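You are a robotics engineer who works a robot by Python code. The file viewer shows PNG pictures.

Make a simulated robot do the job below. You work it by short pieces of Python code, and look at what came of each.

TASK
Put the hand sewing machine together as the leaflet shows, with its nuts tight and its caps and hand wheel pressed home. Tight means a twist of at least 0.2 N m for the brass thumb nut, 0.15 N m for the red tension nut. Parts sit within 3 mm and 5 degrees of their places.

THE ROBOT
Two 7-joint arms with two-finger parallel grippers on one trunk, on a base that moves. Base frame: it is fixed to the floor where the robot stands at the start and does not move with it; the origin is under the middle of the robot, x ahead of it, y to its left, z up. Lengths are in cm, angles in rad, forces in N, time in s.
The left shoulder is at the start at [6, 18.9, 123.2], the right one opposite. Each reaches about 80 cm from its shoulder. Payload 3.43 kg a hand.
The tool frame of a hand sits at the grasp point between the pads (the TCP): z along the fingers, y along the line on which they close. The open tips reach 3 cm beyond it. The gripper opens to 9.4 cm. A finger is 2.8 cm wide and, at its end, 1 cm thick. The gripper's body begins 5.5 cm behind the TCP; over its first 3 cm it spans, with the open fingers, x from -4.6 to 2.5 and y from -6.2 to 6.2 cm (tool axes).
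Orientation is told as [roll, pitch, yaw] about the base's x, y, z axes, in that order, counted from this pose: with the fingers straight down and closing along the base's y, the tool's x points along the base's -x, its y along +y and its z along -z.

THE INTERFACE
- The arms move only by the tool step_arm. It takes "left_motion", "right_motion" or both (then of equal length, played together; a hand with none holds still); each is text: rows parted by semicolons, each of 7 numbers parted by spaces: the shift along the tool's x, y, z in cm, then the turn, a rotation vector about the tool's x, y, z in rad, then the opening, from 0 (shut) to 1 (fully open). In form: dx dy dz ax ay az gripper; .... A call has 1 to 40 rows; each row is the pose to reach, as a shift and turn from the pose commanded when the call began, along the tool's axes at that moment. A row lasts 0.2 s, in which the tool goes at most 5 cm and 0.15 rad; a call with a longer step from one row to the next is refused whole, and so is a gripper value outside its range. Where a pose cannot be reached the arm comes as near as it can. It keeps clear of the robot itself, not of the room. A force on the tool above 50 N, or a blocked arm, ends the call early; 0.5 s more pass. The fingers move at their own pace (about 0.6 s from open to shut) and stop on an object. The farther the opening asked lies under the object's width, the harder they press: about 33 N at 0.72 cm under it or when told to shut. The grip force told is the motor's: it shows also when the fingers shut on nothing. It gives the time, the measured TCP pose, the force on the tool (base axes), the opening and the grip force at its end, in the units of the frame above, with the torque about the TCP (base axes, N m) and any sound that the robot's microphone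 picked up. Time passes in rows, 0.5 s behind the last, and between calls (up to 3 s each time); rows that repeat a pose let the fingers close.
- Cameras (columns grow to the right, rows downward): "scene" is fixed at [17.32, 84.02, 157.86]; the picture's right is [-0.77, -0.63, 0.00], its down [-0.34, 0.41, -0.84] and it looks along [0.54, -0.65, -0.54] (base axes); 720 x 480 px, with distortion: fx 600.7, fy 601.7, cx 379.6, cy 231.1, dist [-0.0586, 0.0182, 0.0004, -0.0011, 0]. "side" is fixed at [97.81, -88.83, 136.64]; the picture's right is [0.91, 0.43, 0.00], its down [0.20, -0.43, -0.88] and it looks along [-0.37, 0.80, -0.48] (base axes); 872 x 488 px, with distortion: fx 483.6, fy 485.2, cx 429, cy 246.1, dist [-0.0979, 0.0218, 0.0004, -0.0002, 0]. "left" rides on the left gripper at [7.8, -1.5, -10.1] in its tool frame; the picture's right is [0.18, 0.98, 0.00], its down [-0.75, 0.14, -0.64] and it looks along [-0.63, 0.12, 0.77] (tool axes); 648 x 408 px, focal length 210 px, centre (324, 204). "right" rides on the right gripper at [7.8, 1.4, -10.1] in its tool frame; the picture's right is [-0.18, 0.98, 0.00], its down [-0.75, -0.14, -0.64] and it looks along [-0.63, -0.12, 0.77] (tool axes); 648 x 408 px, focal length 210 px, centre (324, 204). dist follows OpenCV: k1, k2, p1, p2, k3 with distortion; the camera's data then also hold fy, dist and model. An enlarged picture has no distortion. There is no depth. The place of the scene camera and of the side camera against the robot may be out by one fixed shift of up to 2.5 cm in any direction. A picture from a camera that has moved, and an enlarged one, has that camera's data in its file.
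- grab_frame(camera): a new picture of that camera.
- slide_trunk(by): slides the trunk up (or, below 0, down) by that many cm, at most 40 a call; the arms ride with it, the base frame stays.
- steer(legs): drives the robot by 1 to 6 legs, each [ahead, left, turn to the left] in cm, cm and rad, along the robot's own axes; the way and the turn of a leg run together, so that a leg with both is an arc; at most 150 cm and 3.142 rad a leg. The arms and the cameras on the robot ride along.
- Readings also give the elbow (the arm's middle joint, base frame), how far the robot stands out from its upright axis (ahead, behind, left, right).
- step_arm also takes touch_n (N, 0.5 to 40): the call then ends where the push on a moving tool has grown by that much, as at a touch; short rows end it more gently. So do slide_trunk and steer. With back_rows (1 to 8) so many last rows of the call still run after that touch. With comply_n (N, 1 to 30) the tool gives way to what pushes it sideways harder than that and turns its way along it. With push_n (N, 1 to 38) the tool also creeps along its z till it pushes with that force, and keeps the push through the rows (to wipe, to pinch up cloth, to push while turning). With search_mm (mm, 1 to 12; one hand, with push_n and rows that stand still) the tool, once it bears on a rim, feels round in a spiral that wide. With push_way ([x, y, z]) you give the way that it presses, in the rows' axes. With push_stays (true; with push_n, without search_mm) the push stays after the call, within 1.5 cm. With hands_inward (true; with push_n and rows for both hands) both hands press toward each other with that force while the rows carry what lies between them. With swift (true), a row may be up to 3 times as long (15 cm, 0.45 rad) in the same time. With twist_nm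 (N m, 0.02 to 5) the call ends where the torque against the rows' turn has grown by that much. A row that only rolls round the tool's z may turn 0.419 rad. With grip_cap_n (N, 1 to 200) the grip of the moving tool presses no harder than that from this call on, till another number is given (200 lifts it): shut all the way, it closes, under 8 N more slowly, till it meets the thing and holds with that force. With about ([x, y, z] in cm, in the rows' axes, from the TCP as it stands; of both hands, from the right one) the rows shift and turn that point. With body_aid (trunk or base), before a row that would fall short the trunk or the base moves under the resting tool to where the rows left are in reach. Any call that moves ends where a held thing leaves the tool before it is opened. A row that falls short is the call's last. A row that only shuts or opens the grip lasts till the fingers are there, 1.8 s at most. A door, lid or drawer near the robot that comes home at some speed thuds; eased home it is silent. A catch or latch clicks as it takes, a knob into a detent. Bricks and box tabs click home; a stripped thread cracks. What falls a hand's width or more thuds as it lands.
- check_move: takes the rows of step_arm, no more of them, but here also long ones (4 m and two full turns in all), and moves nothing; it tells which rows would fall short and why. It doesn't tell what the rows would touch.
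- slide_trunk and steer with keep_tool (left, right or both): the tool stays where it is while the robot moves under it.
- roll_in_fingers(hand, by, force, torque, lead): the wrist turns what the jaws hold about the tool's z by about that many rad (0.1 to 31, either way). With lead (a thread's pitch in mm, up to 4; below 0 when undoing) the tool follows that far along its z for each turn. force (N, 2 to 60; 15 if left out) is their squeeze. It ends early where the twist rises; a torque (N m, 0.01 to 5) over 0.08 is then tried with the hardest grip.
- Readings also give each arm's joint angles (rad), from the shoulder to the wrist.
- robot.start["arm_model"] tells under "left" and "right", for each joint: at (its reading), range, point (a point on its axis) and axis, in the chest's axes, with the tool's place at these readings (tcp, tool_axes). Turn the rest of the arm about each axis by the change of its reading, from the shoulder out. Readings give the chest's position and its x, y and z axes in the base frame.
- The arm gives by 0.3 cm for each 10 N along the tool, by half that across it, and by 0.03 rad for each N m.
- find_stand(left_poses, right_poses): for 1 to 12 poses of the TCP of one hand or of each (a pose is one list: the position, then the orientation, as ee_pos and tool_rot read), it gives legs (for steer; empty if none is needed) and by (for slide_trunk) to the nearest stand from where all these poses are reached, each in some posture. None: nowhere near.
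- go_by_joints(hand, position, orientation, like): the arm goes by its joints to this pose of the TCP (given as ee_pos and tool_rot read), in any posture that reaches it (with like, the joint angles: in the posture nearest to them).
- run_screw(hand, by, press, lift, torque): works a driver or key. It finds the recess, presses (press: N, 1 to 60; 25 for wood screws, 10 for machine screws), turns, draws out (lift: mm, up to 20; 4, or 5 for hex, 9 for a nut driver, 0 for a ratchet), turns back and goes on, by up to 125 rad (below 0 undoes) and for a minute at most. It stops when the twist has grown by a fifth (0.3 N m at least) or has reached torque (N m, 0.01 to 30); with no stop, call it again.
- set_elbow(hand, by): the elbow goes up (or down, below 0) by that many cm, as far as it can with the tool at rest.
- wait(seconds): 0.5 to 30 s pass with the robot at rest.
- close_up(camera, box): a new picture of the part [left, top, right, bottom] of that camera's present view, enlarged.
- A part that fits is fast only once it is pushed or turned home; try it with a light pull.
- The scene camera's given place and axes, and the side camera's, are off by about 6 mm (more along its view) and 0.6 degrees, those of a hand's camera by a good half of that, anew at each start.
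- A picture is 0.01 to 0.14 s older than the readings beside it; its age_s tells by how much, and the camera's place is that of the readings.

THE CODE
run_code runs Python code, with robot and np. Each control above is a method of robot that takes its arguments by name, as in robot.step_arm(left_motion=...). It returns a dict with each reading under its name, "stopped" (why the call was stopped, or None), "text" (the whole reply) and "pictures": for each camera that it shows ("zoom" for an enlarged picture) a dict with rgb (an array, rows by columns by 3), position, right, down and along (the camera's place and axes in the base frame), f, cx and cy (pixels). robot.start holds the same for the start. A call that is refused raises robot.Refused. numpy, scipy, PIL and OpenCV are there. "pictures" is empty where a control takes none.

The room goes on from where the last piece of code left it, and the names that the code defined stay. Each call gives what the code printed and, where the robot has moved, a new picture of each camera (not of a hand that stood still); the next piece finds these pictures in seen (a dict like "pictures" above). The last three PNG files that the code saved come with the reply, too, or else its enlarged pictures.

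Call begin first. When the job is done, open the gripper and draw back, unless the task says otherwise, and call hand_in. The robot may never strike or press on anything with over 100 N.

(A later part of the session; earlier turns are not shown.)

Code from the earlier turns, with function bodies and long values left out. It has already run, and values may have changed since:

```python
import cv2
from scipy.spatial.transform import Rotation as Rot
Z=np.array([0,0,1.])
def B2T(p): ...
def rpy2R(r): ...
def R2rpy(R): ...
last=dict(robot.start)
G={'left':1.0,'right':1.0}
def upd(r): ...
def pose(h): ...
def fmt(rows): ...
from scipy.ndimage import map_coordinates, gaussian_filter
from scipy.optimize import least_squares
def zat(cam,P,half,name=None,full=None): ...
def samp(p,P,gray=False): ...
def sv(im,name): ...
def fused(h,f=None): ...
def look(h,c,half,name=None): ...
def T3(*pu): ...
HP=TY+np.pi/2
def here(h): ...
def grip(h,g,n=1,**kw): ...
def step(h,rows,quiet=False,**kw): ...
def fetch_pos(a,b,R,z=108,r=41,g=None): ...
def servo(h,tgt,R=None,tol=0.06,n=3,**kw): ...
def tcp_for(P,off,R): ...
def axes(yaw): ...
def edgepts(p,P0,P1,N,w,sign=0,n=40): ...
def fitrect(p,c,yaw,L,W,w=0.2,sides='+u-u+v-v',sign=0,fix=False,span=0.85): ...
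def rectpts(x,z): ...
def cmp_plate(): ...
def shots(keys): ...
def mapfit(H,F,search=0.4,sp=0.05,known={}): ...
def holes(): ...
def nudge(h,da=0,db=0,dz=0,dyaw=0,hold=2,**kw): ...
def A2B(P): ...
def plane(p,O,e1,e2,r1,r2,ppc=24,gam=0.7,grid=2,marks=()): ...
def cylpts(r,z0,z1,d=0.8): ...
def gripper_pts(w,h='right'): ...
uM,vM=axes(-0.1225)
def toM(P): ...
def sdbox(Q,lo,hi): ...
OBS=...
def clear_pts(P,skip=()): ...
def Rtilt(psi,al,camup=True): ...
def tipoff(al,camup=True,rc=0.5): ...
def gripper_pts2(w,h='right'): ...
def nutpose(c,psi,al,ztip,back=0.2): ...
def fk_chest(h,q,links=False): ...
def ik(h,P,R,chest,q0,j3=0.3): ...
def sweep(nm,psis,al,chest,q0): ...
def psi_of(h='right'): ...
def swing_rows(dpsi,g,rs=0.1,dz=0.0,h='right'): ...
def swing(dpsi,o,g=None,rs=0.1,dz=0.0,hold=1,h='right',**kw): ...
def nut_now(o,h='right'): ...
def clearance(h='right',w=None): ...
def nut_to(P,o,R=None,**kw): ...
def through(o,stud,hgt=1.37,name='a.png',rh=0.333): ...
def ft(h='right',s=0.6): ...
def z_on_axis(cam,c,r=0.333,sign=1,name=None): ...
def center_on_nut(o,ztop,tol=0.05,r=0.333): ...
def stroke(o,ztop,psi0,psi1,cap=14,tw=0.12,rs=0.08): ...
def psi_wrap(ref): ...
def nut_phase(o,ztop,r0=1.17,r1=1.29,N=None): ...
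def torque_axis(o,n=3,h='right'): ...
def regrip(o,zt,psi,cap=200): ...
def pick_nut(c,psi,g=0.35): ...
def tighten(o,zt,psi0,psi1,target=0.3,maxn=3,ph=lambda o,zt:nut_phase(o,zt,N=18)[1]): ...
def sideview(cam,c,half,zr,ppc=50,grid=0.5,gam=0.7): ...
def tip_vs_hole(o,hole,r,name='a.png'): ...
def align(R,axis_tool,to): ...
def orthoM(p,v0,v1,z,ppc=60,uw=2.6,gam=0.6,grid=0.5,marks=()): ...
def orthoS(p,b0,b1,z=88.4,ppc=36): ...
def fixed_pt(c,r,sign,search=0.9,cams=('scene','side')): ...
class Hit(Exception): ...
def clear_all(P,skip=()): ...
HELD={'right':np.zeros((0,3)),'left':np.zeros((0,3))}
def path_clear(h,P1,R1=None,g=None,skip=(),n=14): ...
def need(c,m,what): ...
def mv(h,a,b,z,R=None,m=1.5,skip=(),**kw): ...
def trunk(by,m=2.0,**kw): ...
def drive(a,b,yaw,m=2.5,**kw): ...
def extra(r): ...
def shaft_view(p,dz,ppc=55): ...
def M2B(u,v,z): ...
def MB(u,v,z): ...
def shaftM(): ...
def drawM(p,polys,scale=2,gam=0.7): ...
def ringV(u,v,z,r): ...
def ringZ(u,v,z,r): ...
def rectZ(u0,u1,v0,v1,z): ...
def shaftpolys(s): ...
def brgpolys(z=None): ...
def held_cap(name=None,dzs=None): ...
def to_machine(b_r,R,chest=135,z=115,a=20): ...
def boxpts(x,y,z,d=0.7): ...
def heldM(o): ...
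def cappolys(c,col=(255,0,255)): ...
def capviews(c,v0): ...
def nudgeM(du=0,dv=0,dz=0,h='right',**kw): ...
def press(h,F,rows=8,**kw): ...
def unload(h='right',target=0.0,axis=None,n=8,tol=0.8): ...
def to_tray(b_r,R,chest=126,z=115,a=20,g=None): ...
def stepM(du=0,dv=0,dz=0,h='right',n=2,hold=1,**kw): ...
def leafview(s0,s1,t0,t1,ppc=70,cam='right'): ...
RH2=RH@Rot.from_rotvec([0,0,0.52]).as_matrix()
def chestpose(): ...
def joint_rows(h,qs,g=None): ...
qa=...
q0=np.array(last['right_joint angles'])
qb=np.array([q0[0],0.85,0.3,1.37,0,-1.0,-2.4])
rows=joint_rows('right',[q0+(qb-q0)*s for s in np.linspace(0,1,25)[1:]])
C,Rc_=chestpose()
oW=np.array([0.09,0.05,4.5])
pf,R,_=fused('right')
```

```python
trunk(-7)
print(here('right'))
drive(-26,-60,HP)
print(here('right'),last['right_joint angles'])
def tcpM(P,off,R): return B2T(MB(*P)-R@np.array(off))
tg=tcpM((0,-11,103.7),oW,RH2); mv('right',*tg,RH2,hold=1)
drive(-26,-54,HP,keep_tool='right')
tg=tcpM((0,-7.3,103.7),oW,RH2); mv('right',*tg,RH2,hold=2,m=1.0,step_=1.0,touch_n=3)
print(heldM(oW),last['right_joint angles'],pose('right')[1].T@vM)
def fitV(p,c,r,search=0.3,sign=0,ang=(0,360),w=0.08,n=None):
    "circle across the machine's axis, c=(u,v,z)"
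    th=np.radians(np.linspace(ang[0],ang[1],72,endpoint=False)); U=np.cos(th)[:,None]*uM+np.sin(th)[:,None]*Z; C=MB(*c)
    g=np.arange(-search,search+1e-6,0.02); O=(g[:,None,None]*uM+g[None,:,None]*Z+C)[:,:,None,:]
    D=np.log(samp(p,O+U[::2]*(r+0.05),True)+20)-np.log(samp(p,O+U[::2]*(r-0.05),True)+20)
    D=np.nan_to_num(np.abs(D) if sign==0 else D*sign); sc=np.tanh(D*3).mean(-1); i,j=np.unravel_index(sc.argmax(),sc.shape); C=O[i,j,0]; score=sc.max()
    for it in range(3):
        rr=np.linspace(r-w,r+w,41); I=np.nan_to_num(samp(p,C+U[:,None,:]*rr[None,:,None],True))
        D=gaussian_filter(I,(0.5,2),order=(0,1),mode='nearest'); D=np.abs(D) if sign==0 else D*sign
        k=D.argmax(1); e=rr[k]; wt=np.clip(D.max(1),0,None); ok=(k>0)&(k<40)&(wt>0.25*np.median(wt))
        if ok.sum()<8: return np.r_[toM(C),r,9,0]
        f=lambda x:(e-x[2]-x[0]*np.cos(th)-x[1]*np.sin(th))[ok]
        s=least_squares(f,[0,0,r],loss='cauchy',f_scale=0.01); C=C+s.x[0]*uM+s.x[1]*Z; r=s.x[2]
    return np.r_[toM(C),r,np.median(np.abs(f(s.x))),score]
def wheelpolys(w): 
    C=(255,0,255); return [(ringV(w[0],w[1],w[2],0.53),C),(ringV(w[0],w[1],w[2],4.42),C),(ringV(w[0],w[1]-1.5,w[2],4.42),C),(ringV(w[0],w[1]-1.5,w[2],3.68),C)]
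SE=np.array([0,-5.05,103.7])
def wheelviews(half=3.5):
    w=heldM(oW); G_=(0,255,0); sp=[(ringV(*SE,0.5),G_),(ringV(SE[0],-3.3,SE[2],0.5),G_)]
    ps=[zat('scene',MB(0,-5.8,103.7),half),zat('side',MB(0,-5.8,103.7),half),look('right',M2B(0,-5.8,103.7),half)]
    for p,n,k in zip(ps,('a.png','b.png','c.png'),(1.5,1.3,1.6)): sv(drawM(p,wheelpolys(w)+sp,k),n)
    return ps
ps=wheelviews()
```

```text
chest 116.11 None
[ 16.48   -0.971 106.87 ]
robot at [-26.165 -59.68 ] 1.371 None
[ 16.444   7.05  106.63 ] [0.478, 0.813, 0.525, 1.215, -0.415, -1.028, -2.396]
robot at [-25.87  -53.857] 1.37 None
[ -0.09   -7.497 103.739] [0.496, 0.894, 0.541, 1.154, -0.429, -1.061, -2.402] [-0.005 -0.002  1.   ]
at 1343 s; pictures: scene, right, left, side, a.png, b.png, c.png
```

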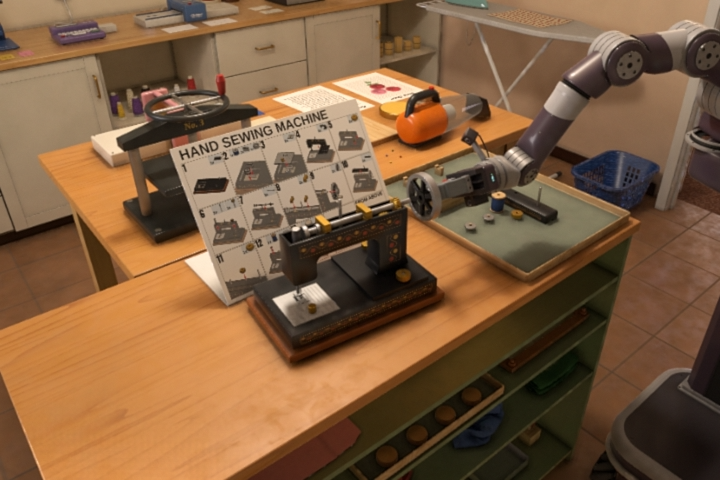

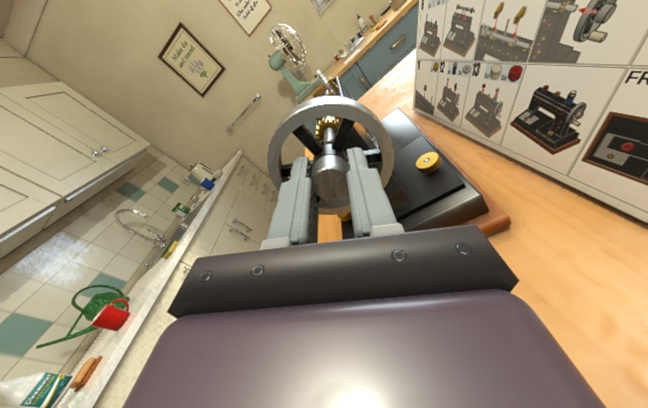

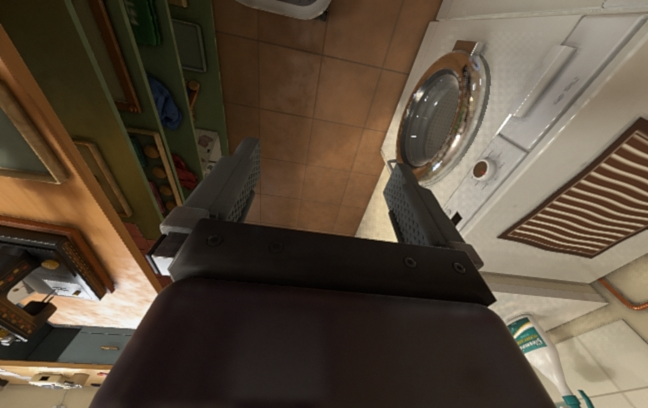

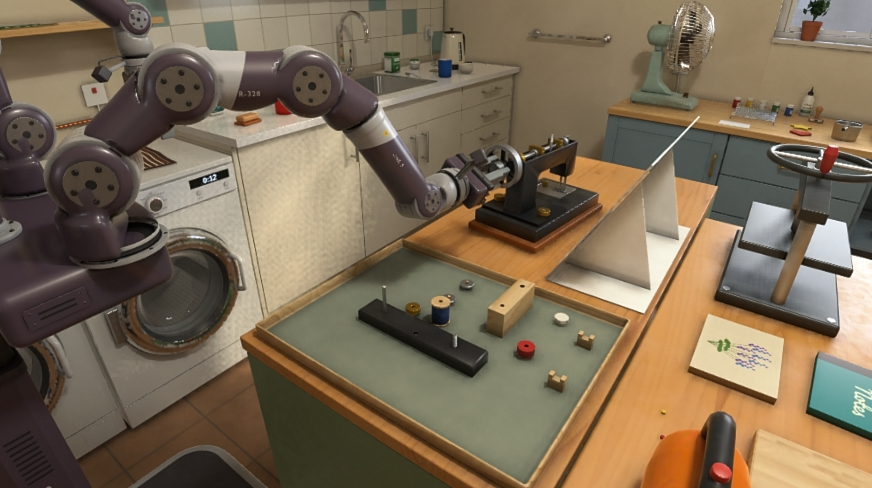

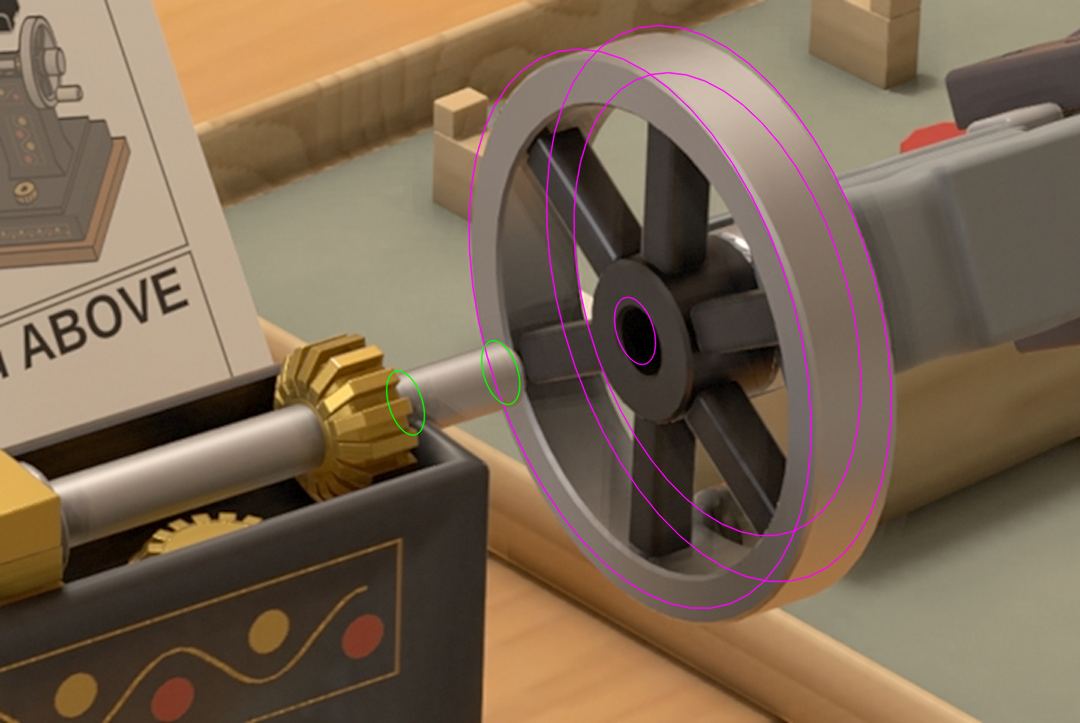

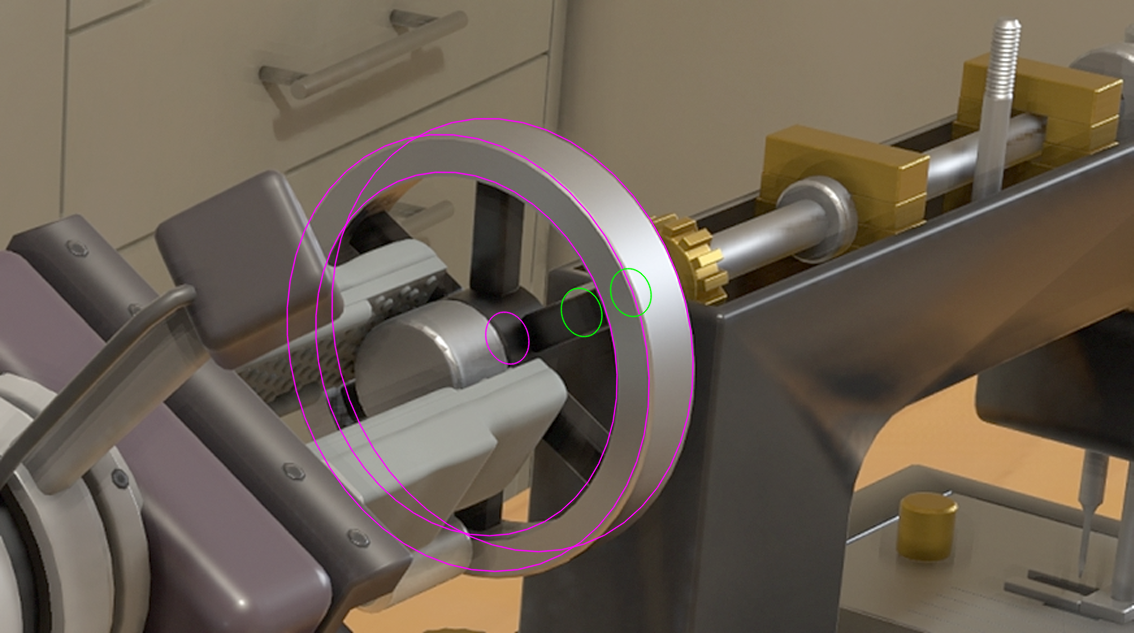

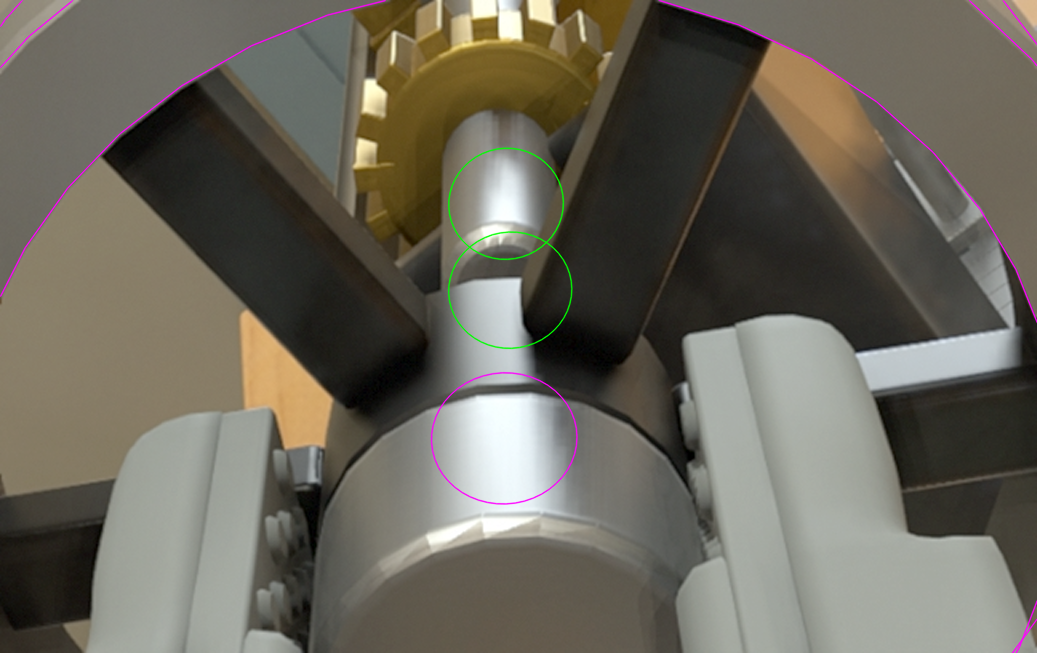

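```python
def shaft_off(p,v0,v1,c=(0,103.7),r=0.5,w=0.25,show=None):
    "offset of the shaft's centre line along n (across the line of sight)"
    C=MB(c[0],(v0+v1)/2,c[1]); d=C-p['position']; d-=vM*(d@vM); d/=np.linalg.norm(d); n=np.cross(vM,d); n*=np.sign(n@Z) if abs(n@Z)>0.2 else 1
    vs=np.linspace(v0,v1,25); s=np.linspace(-r-w,r+w,151)
    I=samp(p,MB(c[0],0,c[1])+vs[:,None,None]*vM+s[None,:,None]*n,False).astype(float).mean(0)
    D=np.linalg.norm(gaussian_filter(I,(1.5,0),order=(1,0),mode='nearest'),axis=1)
    best=max(((D[i]**.5*D[j]**.5,i,j) for i in range(60) for j in range(90,151) if abs(s[j]-s[i]-2*r)<0.05))
    e0,e1=s[best[1]],s[best[2]]
    return (e0+e1)/2,e1-e0,np.array([n@uM,n@Z])
def wheel_meas(verbose=True):
    w=heldM(oW); A=[];b=[];bs=[]
    ps=[zat('scene',MB(*w),4.6),zat('side',MB(*w),4.6),look('right',M2B(w[0],w[1]-1.5,w[2]),4.6)]
    f=[fitV(ps[0],w,3.68,0.3),fitV(ps[1],w-[0,1.5,0],3.68,0.3),fitV(ps[2],w-[0,1.5,0],3.68,0.3)]
    if verbose: print(w); [print(x) for x in f]; print('bore',fitV(ps[0],w,0.54,0.3,1))
    return w,f,ps
w,f,pw=wheel_meas()
S=[shaft_off(zat('scene',MB(0,-4,103.7),2.5),-4.7,-3.6),shaft_off(zat('scene',MB(0,1,103.7),2.5),-0.3,2.5),shaft_off(zat('side',MB(0,1,103.7),2.5),0.3,2.0),shaft_off(look('right',M2B(0,-4.5,103.7),2.0),-4.9,-3.9)]
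for x in S: print(x)
for x,k in zip(f,(0,2,3)): print('wheel off', (np.array([x[0],x[2]-103.7]))@S[k][2], 'shaft',S[k][0], S[k][2])
```

```text
[ -0.09   -7.497 103.739]
[ -0.263  -7.497 103.633   3.714   0.011   0.698]
[ -0.084  -8.997 103.632   3.692   0.005   0.582]
[ -0.102  -8.997 103.73    3.68    0.004   0.449]
bore [ -0.273  -7.497 103.625   0.522   0.008   0.932]
(np.float64(-0.06000000000000005), np.float64(0.96), array([0.563, 0.826]))
(np.float64(-0.025000000000000022), np.float64(1.01), array([0.563, 0.826]))
(np.float64(-0.03500000000000003), np.float64(1.01), array([-0.509,  0.86 ]))
(np.float64(0.08500000000000002), np.float64(0.9500000000000001), array([-0.806,  0.591]))
wheel off -0.20296590130497202 shaft -0.06000000000000005 [0.563 0.826]
wheel off -0.01602529693938367 shaft -0.03500000000000003 [-0.509  0.86 ]
wheel off 0.10010376805392182 shaft 0.08500000000000002 [-0.806  0.591]
at 1343 s; pictures: 2444_zoom.png, 2446_zoom.png, 2448_zoom.png
```

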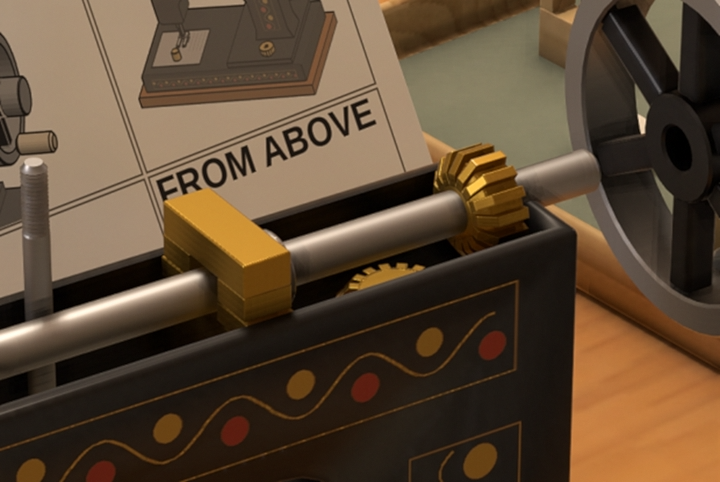

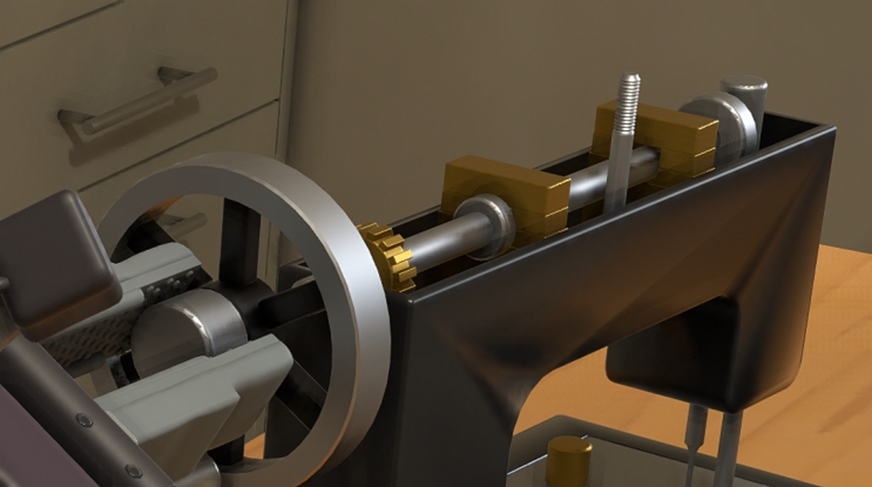

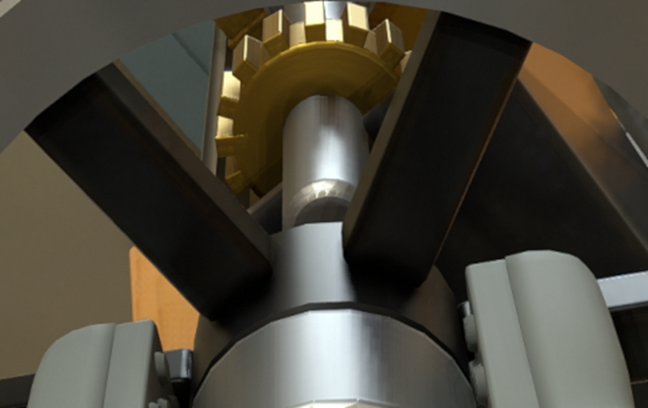

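```python
def wheel_err():
    w,f,pw=wheel_meas(False)
    S[3]=shaft_off(look('right',M2B(0,-4.0,103.7),2.0),-3.9,-3.0)
    A=np.array([S[k][2] for k in (0,2,3)]); b=np.array([s0-np.array([x[0],x[2]-103.7])@S[k][2] for x,k,s0 in zip(f,(0,2,3),(-0.04,-0.035,S[3][0]))])
    d=np.linalg.lstsq(A,b,rcond=None)[0]; print('w',w,'needs',b,'-> du,dz',d,'scores',[round(x[5],2) for x in f],'hand shaft',S[3][:2]); return d
stepM(0.13,1.8,0.1,n=6,hold=2,touch_n=3)
d=wheel_err()
ps=wheelviews()
```

```text
w [  0.226  -5.584 103.759] needs [-0.024  0.048  0.316] -> du,dz [-0.215  0.065] scores [np.float64(0.6), np.float64(0.64), np.float64(0.52)] hand shaft (np.float64(0.15499999999999997), np.float64(1.0299999999999998))
at 1345 s; pictures: scene, right, side, a.png, b.png, c.png
```

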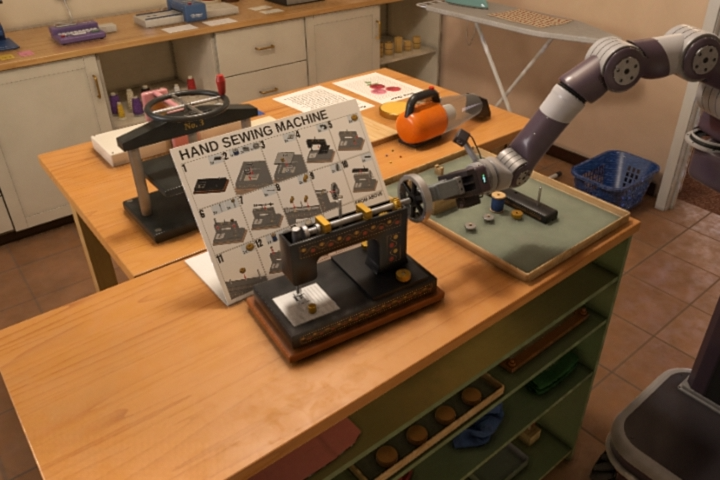

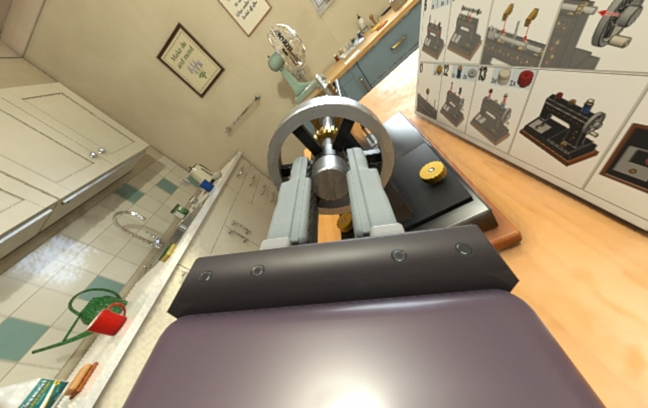

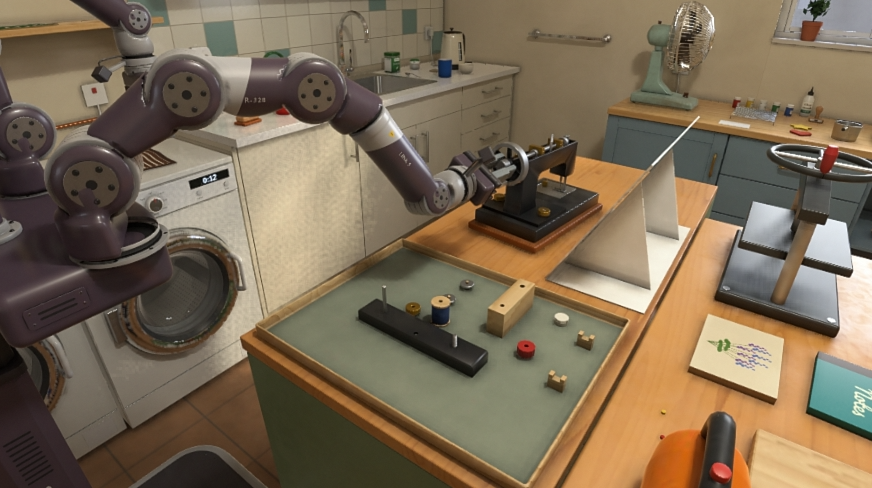

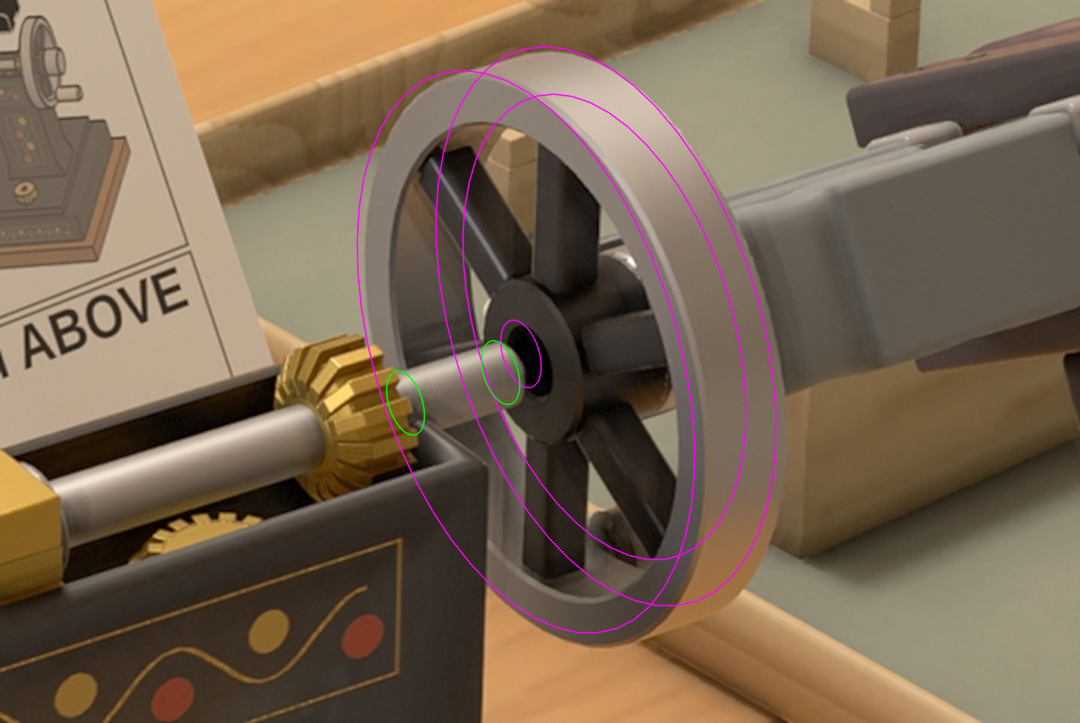

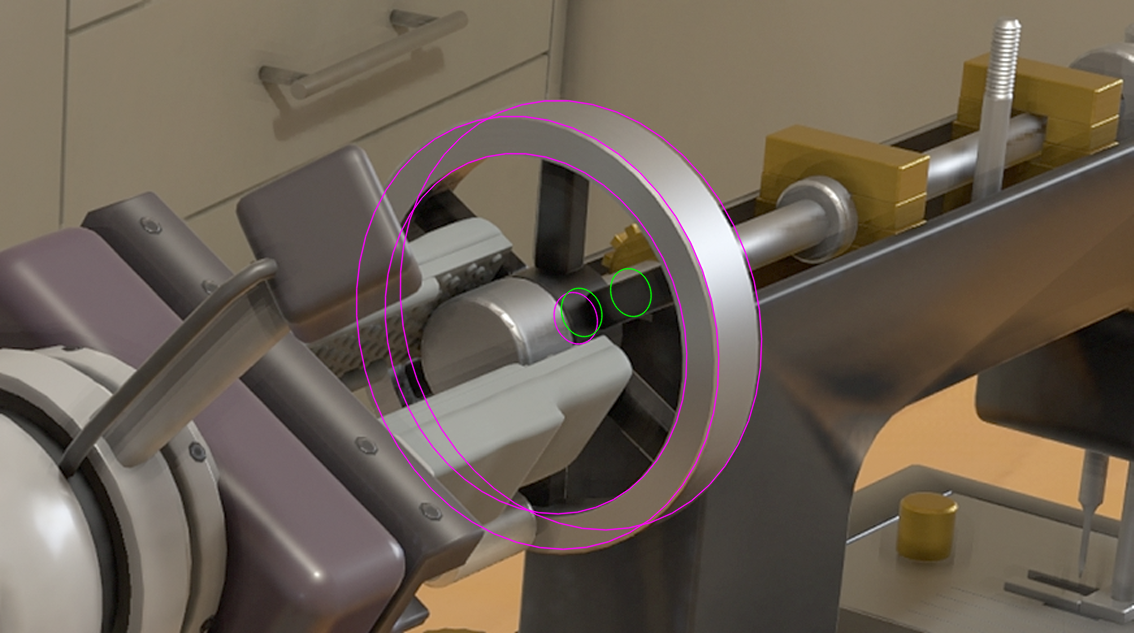

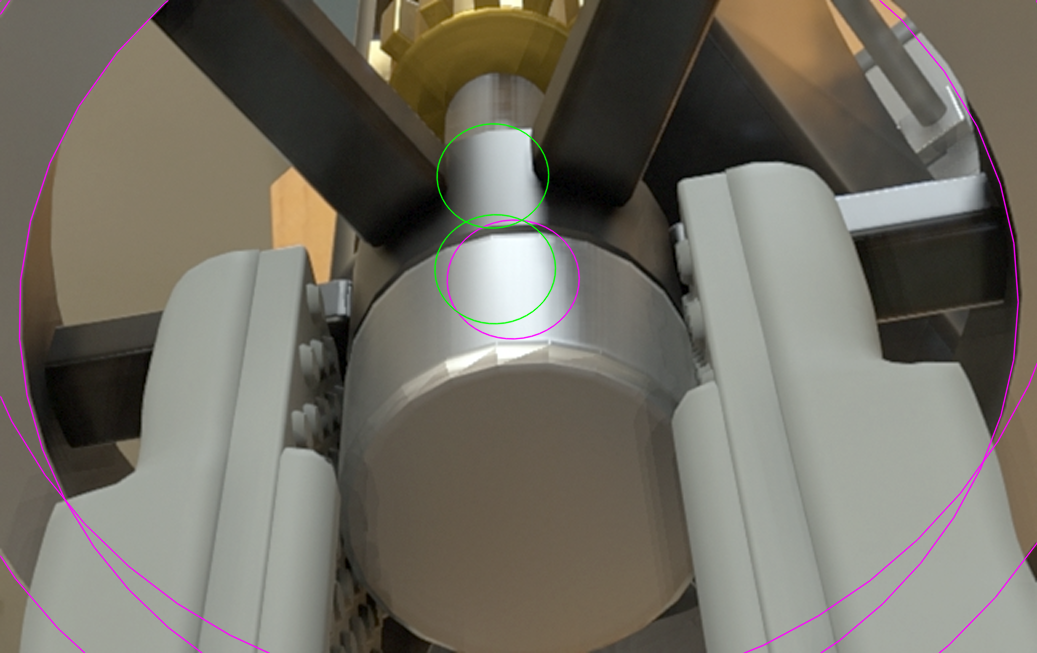

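```python
stepM(-0.09,0.1,0.03,n=2,hold=2)
def wheel_err2():
    w,f,pw=wheel_meas(False)
    A=np.array([S[k][2] for k in (0,2)]); b=np.array([s0-np.array([x[0],x[2]-103.7])@S[k][2] for x,k,s0 in zip(f,(0,2),(-0.04,-0.035))])
    d=np.linalg.solve(A,b); print('w',w,'needs',b,'-> du,dz',d); return d
d=wheel_err2()
def ftM(s=0.8):
    r=upd(robot.wait(seconds=s)); F=np.array(r['right_mean force']); Mo=np.array(r['right_moment']); return np.array([F@uM,F@vM,F[2]]),np.array([Mo@uM,Mo@vM,Mo[2]])
print(ftM())
if np.abs(d).max()<0.1:
    r=stepM(d[0]*0.5,2.2,d[1]*0.5,n=30,hold=0,touch_n=3); print(heldM(oW),ftM())
    d=wheel_err2()
ps=wheelviews()
```

```text
w [  0.108  -5.671 103.739] needs [-0.004 -0.04 ] -> du,dz [ 0.033 -0.027]
(array([ 0.142, -0.016, -2.69 ]), array([-0.13,  0.01,  0.01]))
  stop: stopped in row 30 (right hand): the force on the tool changed by as much as was asked; the
  >> heard: snap
[  0.028  -3.514 103.872] (array([ 0.907, -1.774, -2.66 ]), array([-0.149,  0.003, -0.13 ]))
w [  0.053  -3.586 103.827] needs [ 0.033 -0.038] -> du,dz [ 0.067 -0.005]
at 1354 s; pictures: scene, right, side, a.png, b.png, c.png
```

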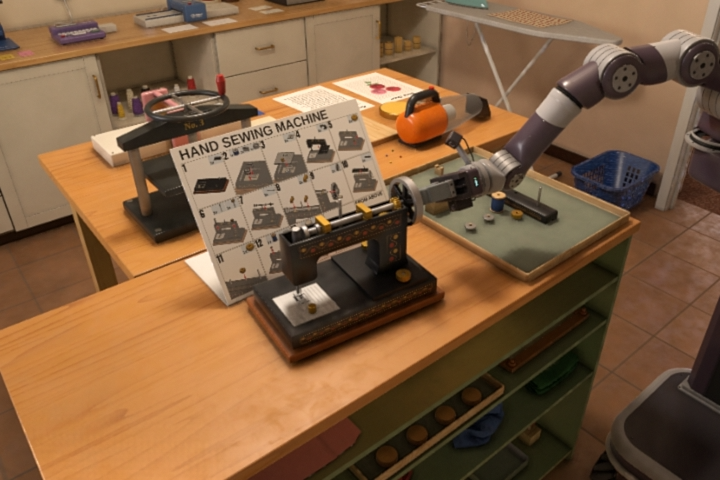

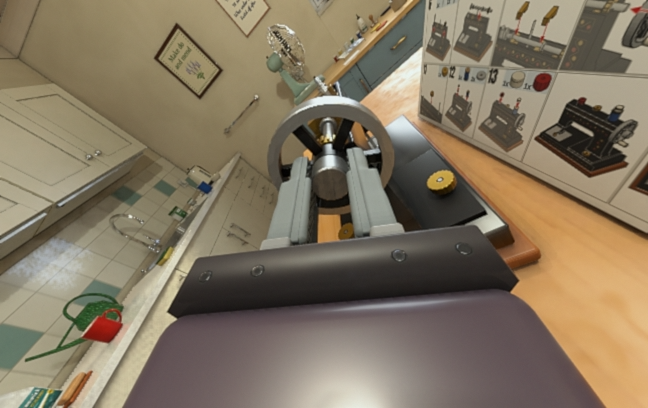

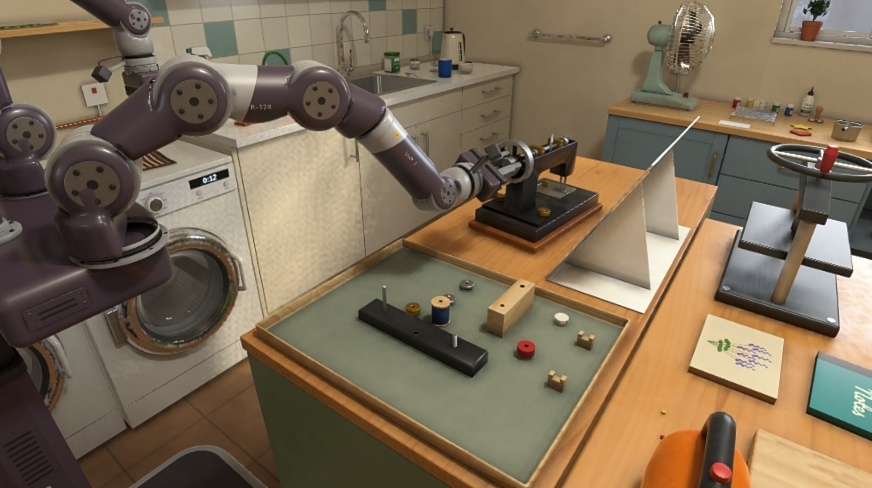

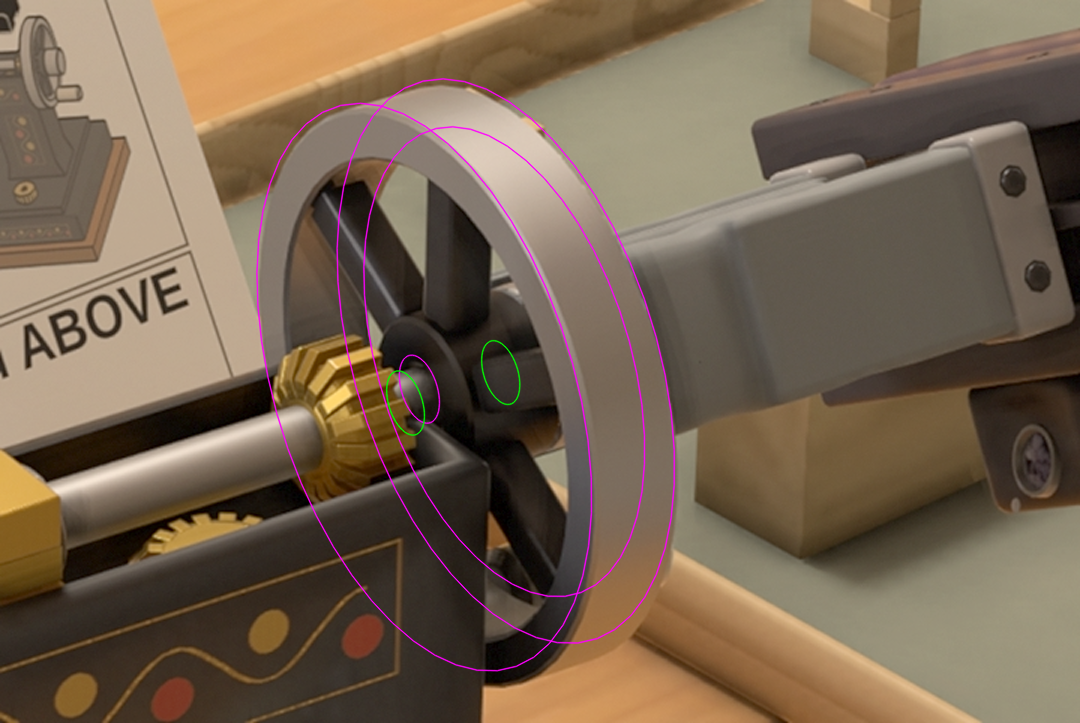

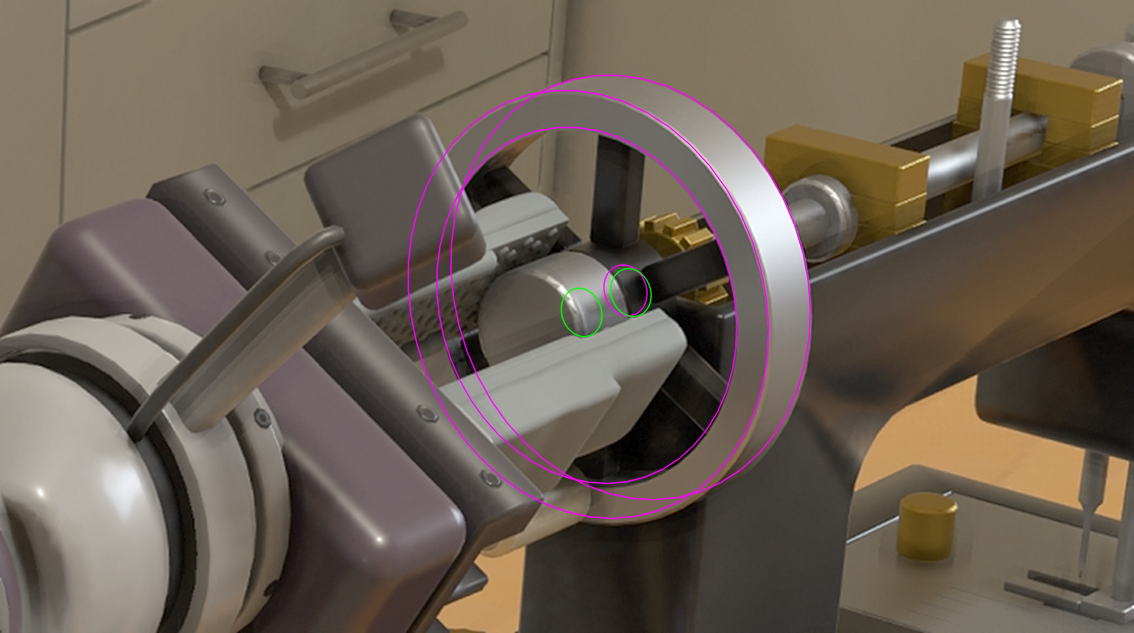

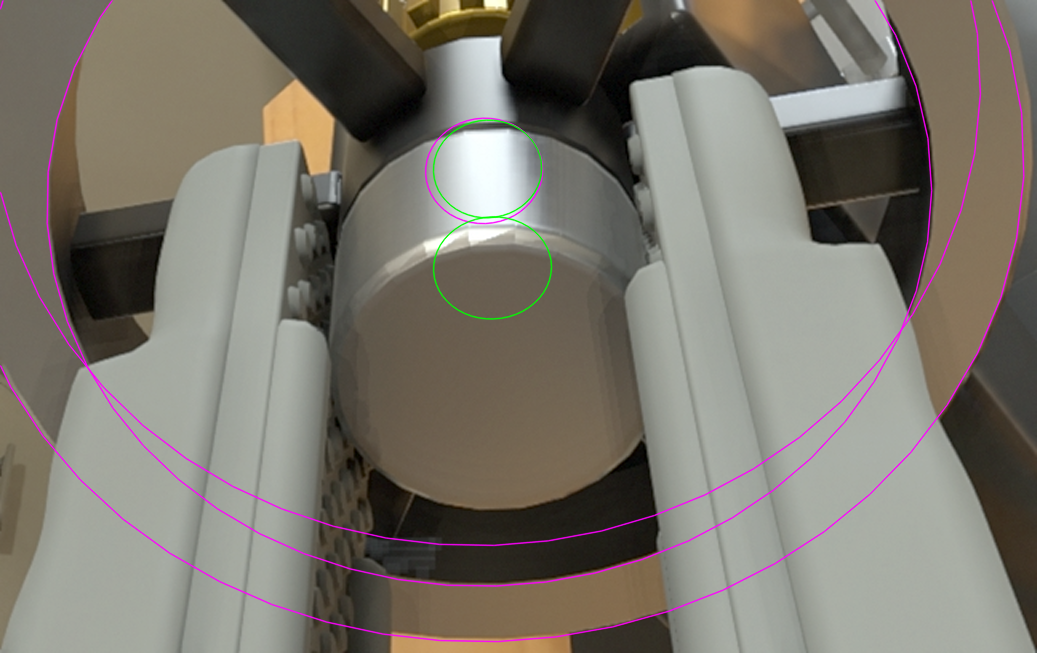

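```python
ref=zat('scene',MB(-3,12,92),8)
for F in (6,11):
    r=press('right',F); print(heldM(oW))
unload(target=-3.0,axis=-vM,tol=1.0,n=7)
print(heldM(oW),ftM())
unload(target=0,axis=-vM,tol=1.0,n=3)
grip('right',3.3/9.4,n=2)
HELD['right']=np.zeros((0,3))
r=stepM(0,-6,0,n=10,hold=1,touch_n=3)
now=zat('scene',MB(-3,12,92),8)
print('machine shift px',cv2.phaseCorrelate(ref['rgb'].mean(2),now['rgb'].mean(2)))
p1=zat('scene',MB(0,-4.5,103.7),5,'a.png'); p2=zat('side',MB(0,-4.5,103.7),5,'b.png')
```

```text
press 6 at [ 18.054  16.348 103.785] F [-2.2, -6.1, -4.0] w 2.53
[  0.102  -3.541 103.843]
press 11 at [ 18.05   16.348 103.785] F [-3.9, -12.7, -3.0] w 2.53
[  0.107  -3.542 103.843]
  f 12.2 z -24.87
  f 4.5 z -24.86
  f -0.8 z -24.81
  f -0.4 z -24.80
  f -0.2 z -24.66
  f -0.8 z -24.61
  f -1.4 z -24.59
[  0.025  -3.756 103.848] (array([ 1.11 ,  1.382, -3.22 ]), array([-0.009, -0.003, -0.27 ]))
  f -1.2 z -24.59
  f -3.0 z -24.59
  f -1.4 z -24.59
right pos [71.52, 2.11, 103.76] rpy [-1.568, 1.051, 2.825] F [-0.9, -0.4, 0.1] M [0.02, -0.03, 0.0] w 3.32 gf 0.1 stop: None
machine shift px ((-0.06764926962262052, 0.018546965037302243), 1.0085399916530768)
at 1376 s; pictures: scene, right, side, a.png, b.png
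```

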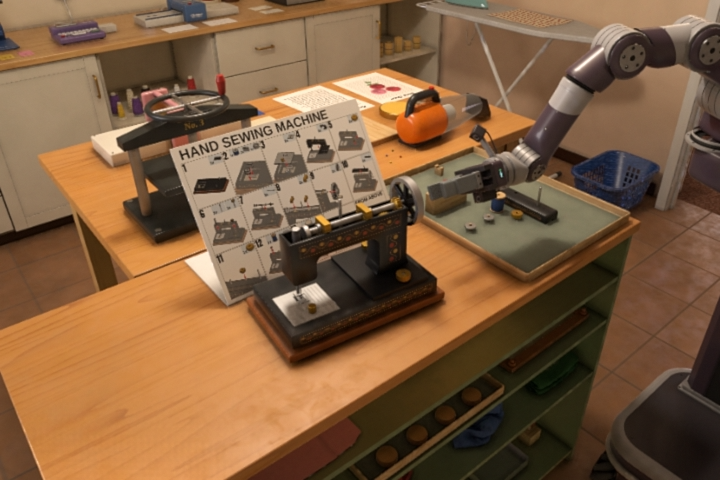

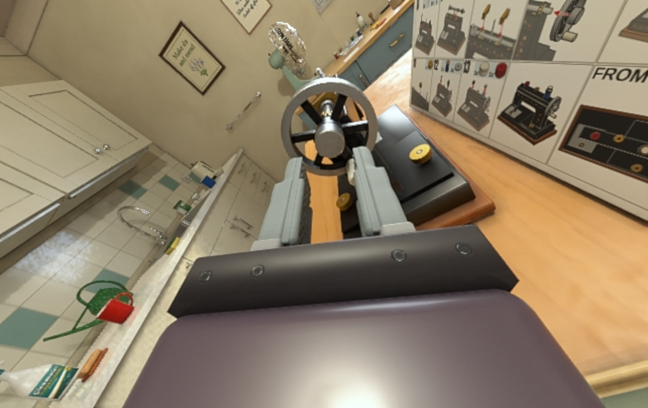

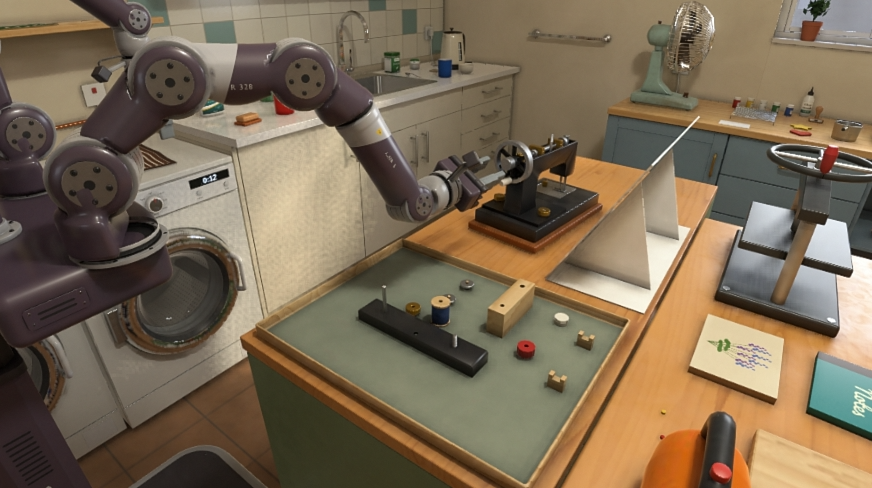

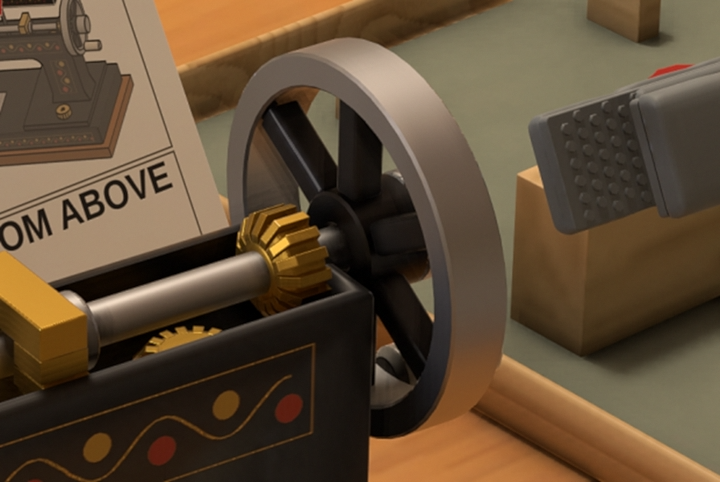

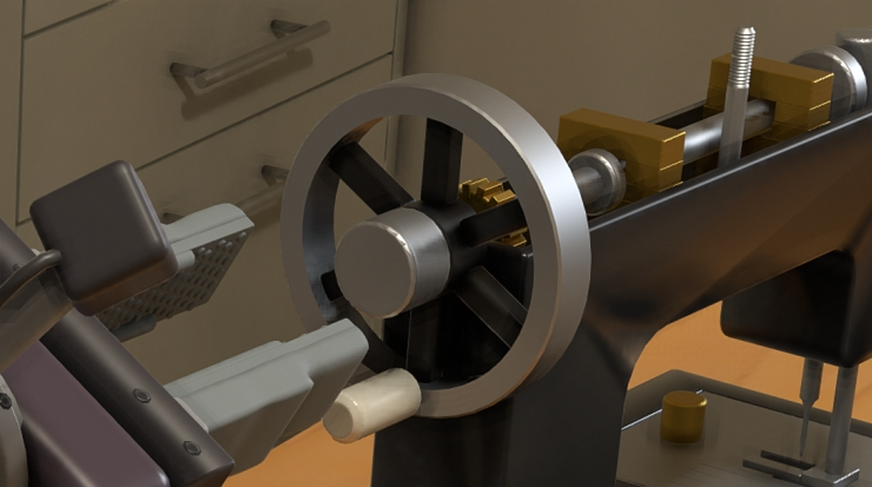

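```python
pa=ps[0]; pb=zat('scene',MB(0,-5.8,103.7),3.5)
def vshift(pa,pb,pts):
    "shift along v that best matches the patch pts (machine coords)"
    P=np.array([MB(*q) for q in pts]); A=samp(pa,P,False).astype(float); ds=np.arange(-0.5,0.5,0.01)
    e=[np.abs(samp(pb,P+d*vM,False)-A).mean() for d in ds]; return ds[int(np.argmin(e))],min(e),np.median(e)
gear=[(u,v,z) for u in (-0.6,) for v in np.arange(-2.6,-0.9,0.04) for z in np.arange(103.9,104.9,0.05)]
rim=[(u,v,103.7+4.4) for u in np.arange(-1,1,0.1) for v in np.arange(-5.4,-3.2,0.04)]
print('gear',vshift(pa,pb,gear),'rim',vshift(pa,pb,rim))
sv(np.vstack([pa['rgb'],pb['rgb']]),'a.png')
```

```text
gear (np.float64(-0.21999999999999975), np.float64(7.308097908026824), np.float64(29.468153294613927)) rim (np.float64(-0.21999999999999975), np.float64(2.5421434741603695), np.float64(17.60199175445396))
at 1376 s; pictures: a.png
```

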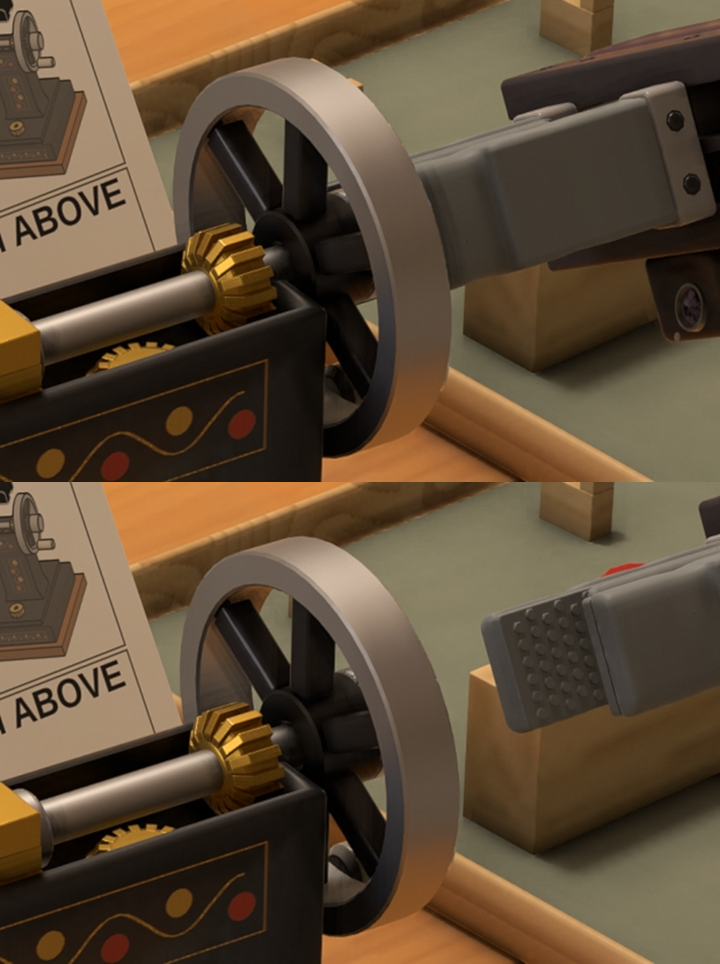

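```python
OBS['wheel']=((-4.5,-5.4,99.2),(4.5,-3.5,108.2)); OBS['wheelhub']=((-1.3,-8.3,98.9),(1.3,-5.3,105.1)); del OBS['shaftend']
t=here('right'); mv('right',t[0]-0.5,t[1]-3,t[2]+3,hold=0)
drive(-26,-62,HP)
trunk(8)
print(here('right'),last['right_joint angles'])
def run_joint(qb,n,m=4):
    q0=np.array(last['right_joint angles']); qb=np.array(qb,float)
    rows=joint_rows('right',[q0+(qb-q0)*s for s in np.linspace(0,1,n+1)[1:]])
    txt=robot.check_move(right_motion=fmt(rows))['text']; print(txt); assert 'every row is in reach' in txt
    C,Rc_=chestpose(); B,Fg=gripper_pts2(last['right_gripper_width']); A=np.vstack([B,Fg,HELD['right']]); cl=[]
    for s in np.linspace(0,1,12):
        p_,R_=fk_chest('right',q0+(qb-q0)*s); cl.append(clear_all(A@(Rc_@R_).T+C+Rc_@p_))
    c=min(cl,key=lambda x:x[0]); print('clear',c); need(c,m,'joint path')
    step('right',rows,quiet=True); print(last['right_joint angles'],here('right'))
q0=np.array(last['right_joint angles']); qa=q0.copy(); qa[4]=0
run_joint(qa,6)
q0=np.array(last['right_joint angles'])
run_joint([q0[0],0.30,0.39,1.69,0,0.75,q0[6]],24)
```

```text
robot at [-25.999 -61.667] 1.37 None
chest 124.0 None
[ 16.615  -0.373 114.74 ] [0.545, 0.653, 0.648, 1.384, -0.466, -1.155, -2.421]
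every row is in reach
clear (np.float64(15.444513780545208), 'wheelhub')
[0.55, 0.644, 0.661, 1.374, -0.007, -1.148, -2.416] [ 25.002  -3.415 115.71 ]
every row is in reach
clear (np.float64(12.38256344978166), 'pin')
[0.546, 0.325, 0.351, 1.716, -0.007, 0.735, -2.403] [ 13.305 -22.555 111.43 ]
at 1387 s; pictures: scene, right, left, side
```

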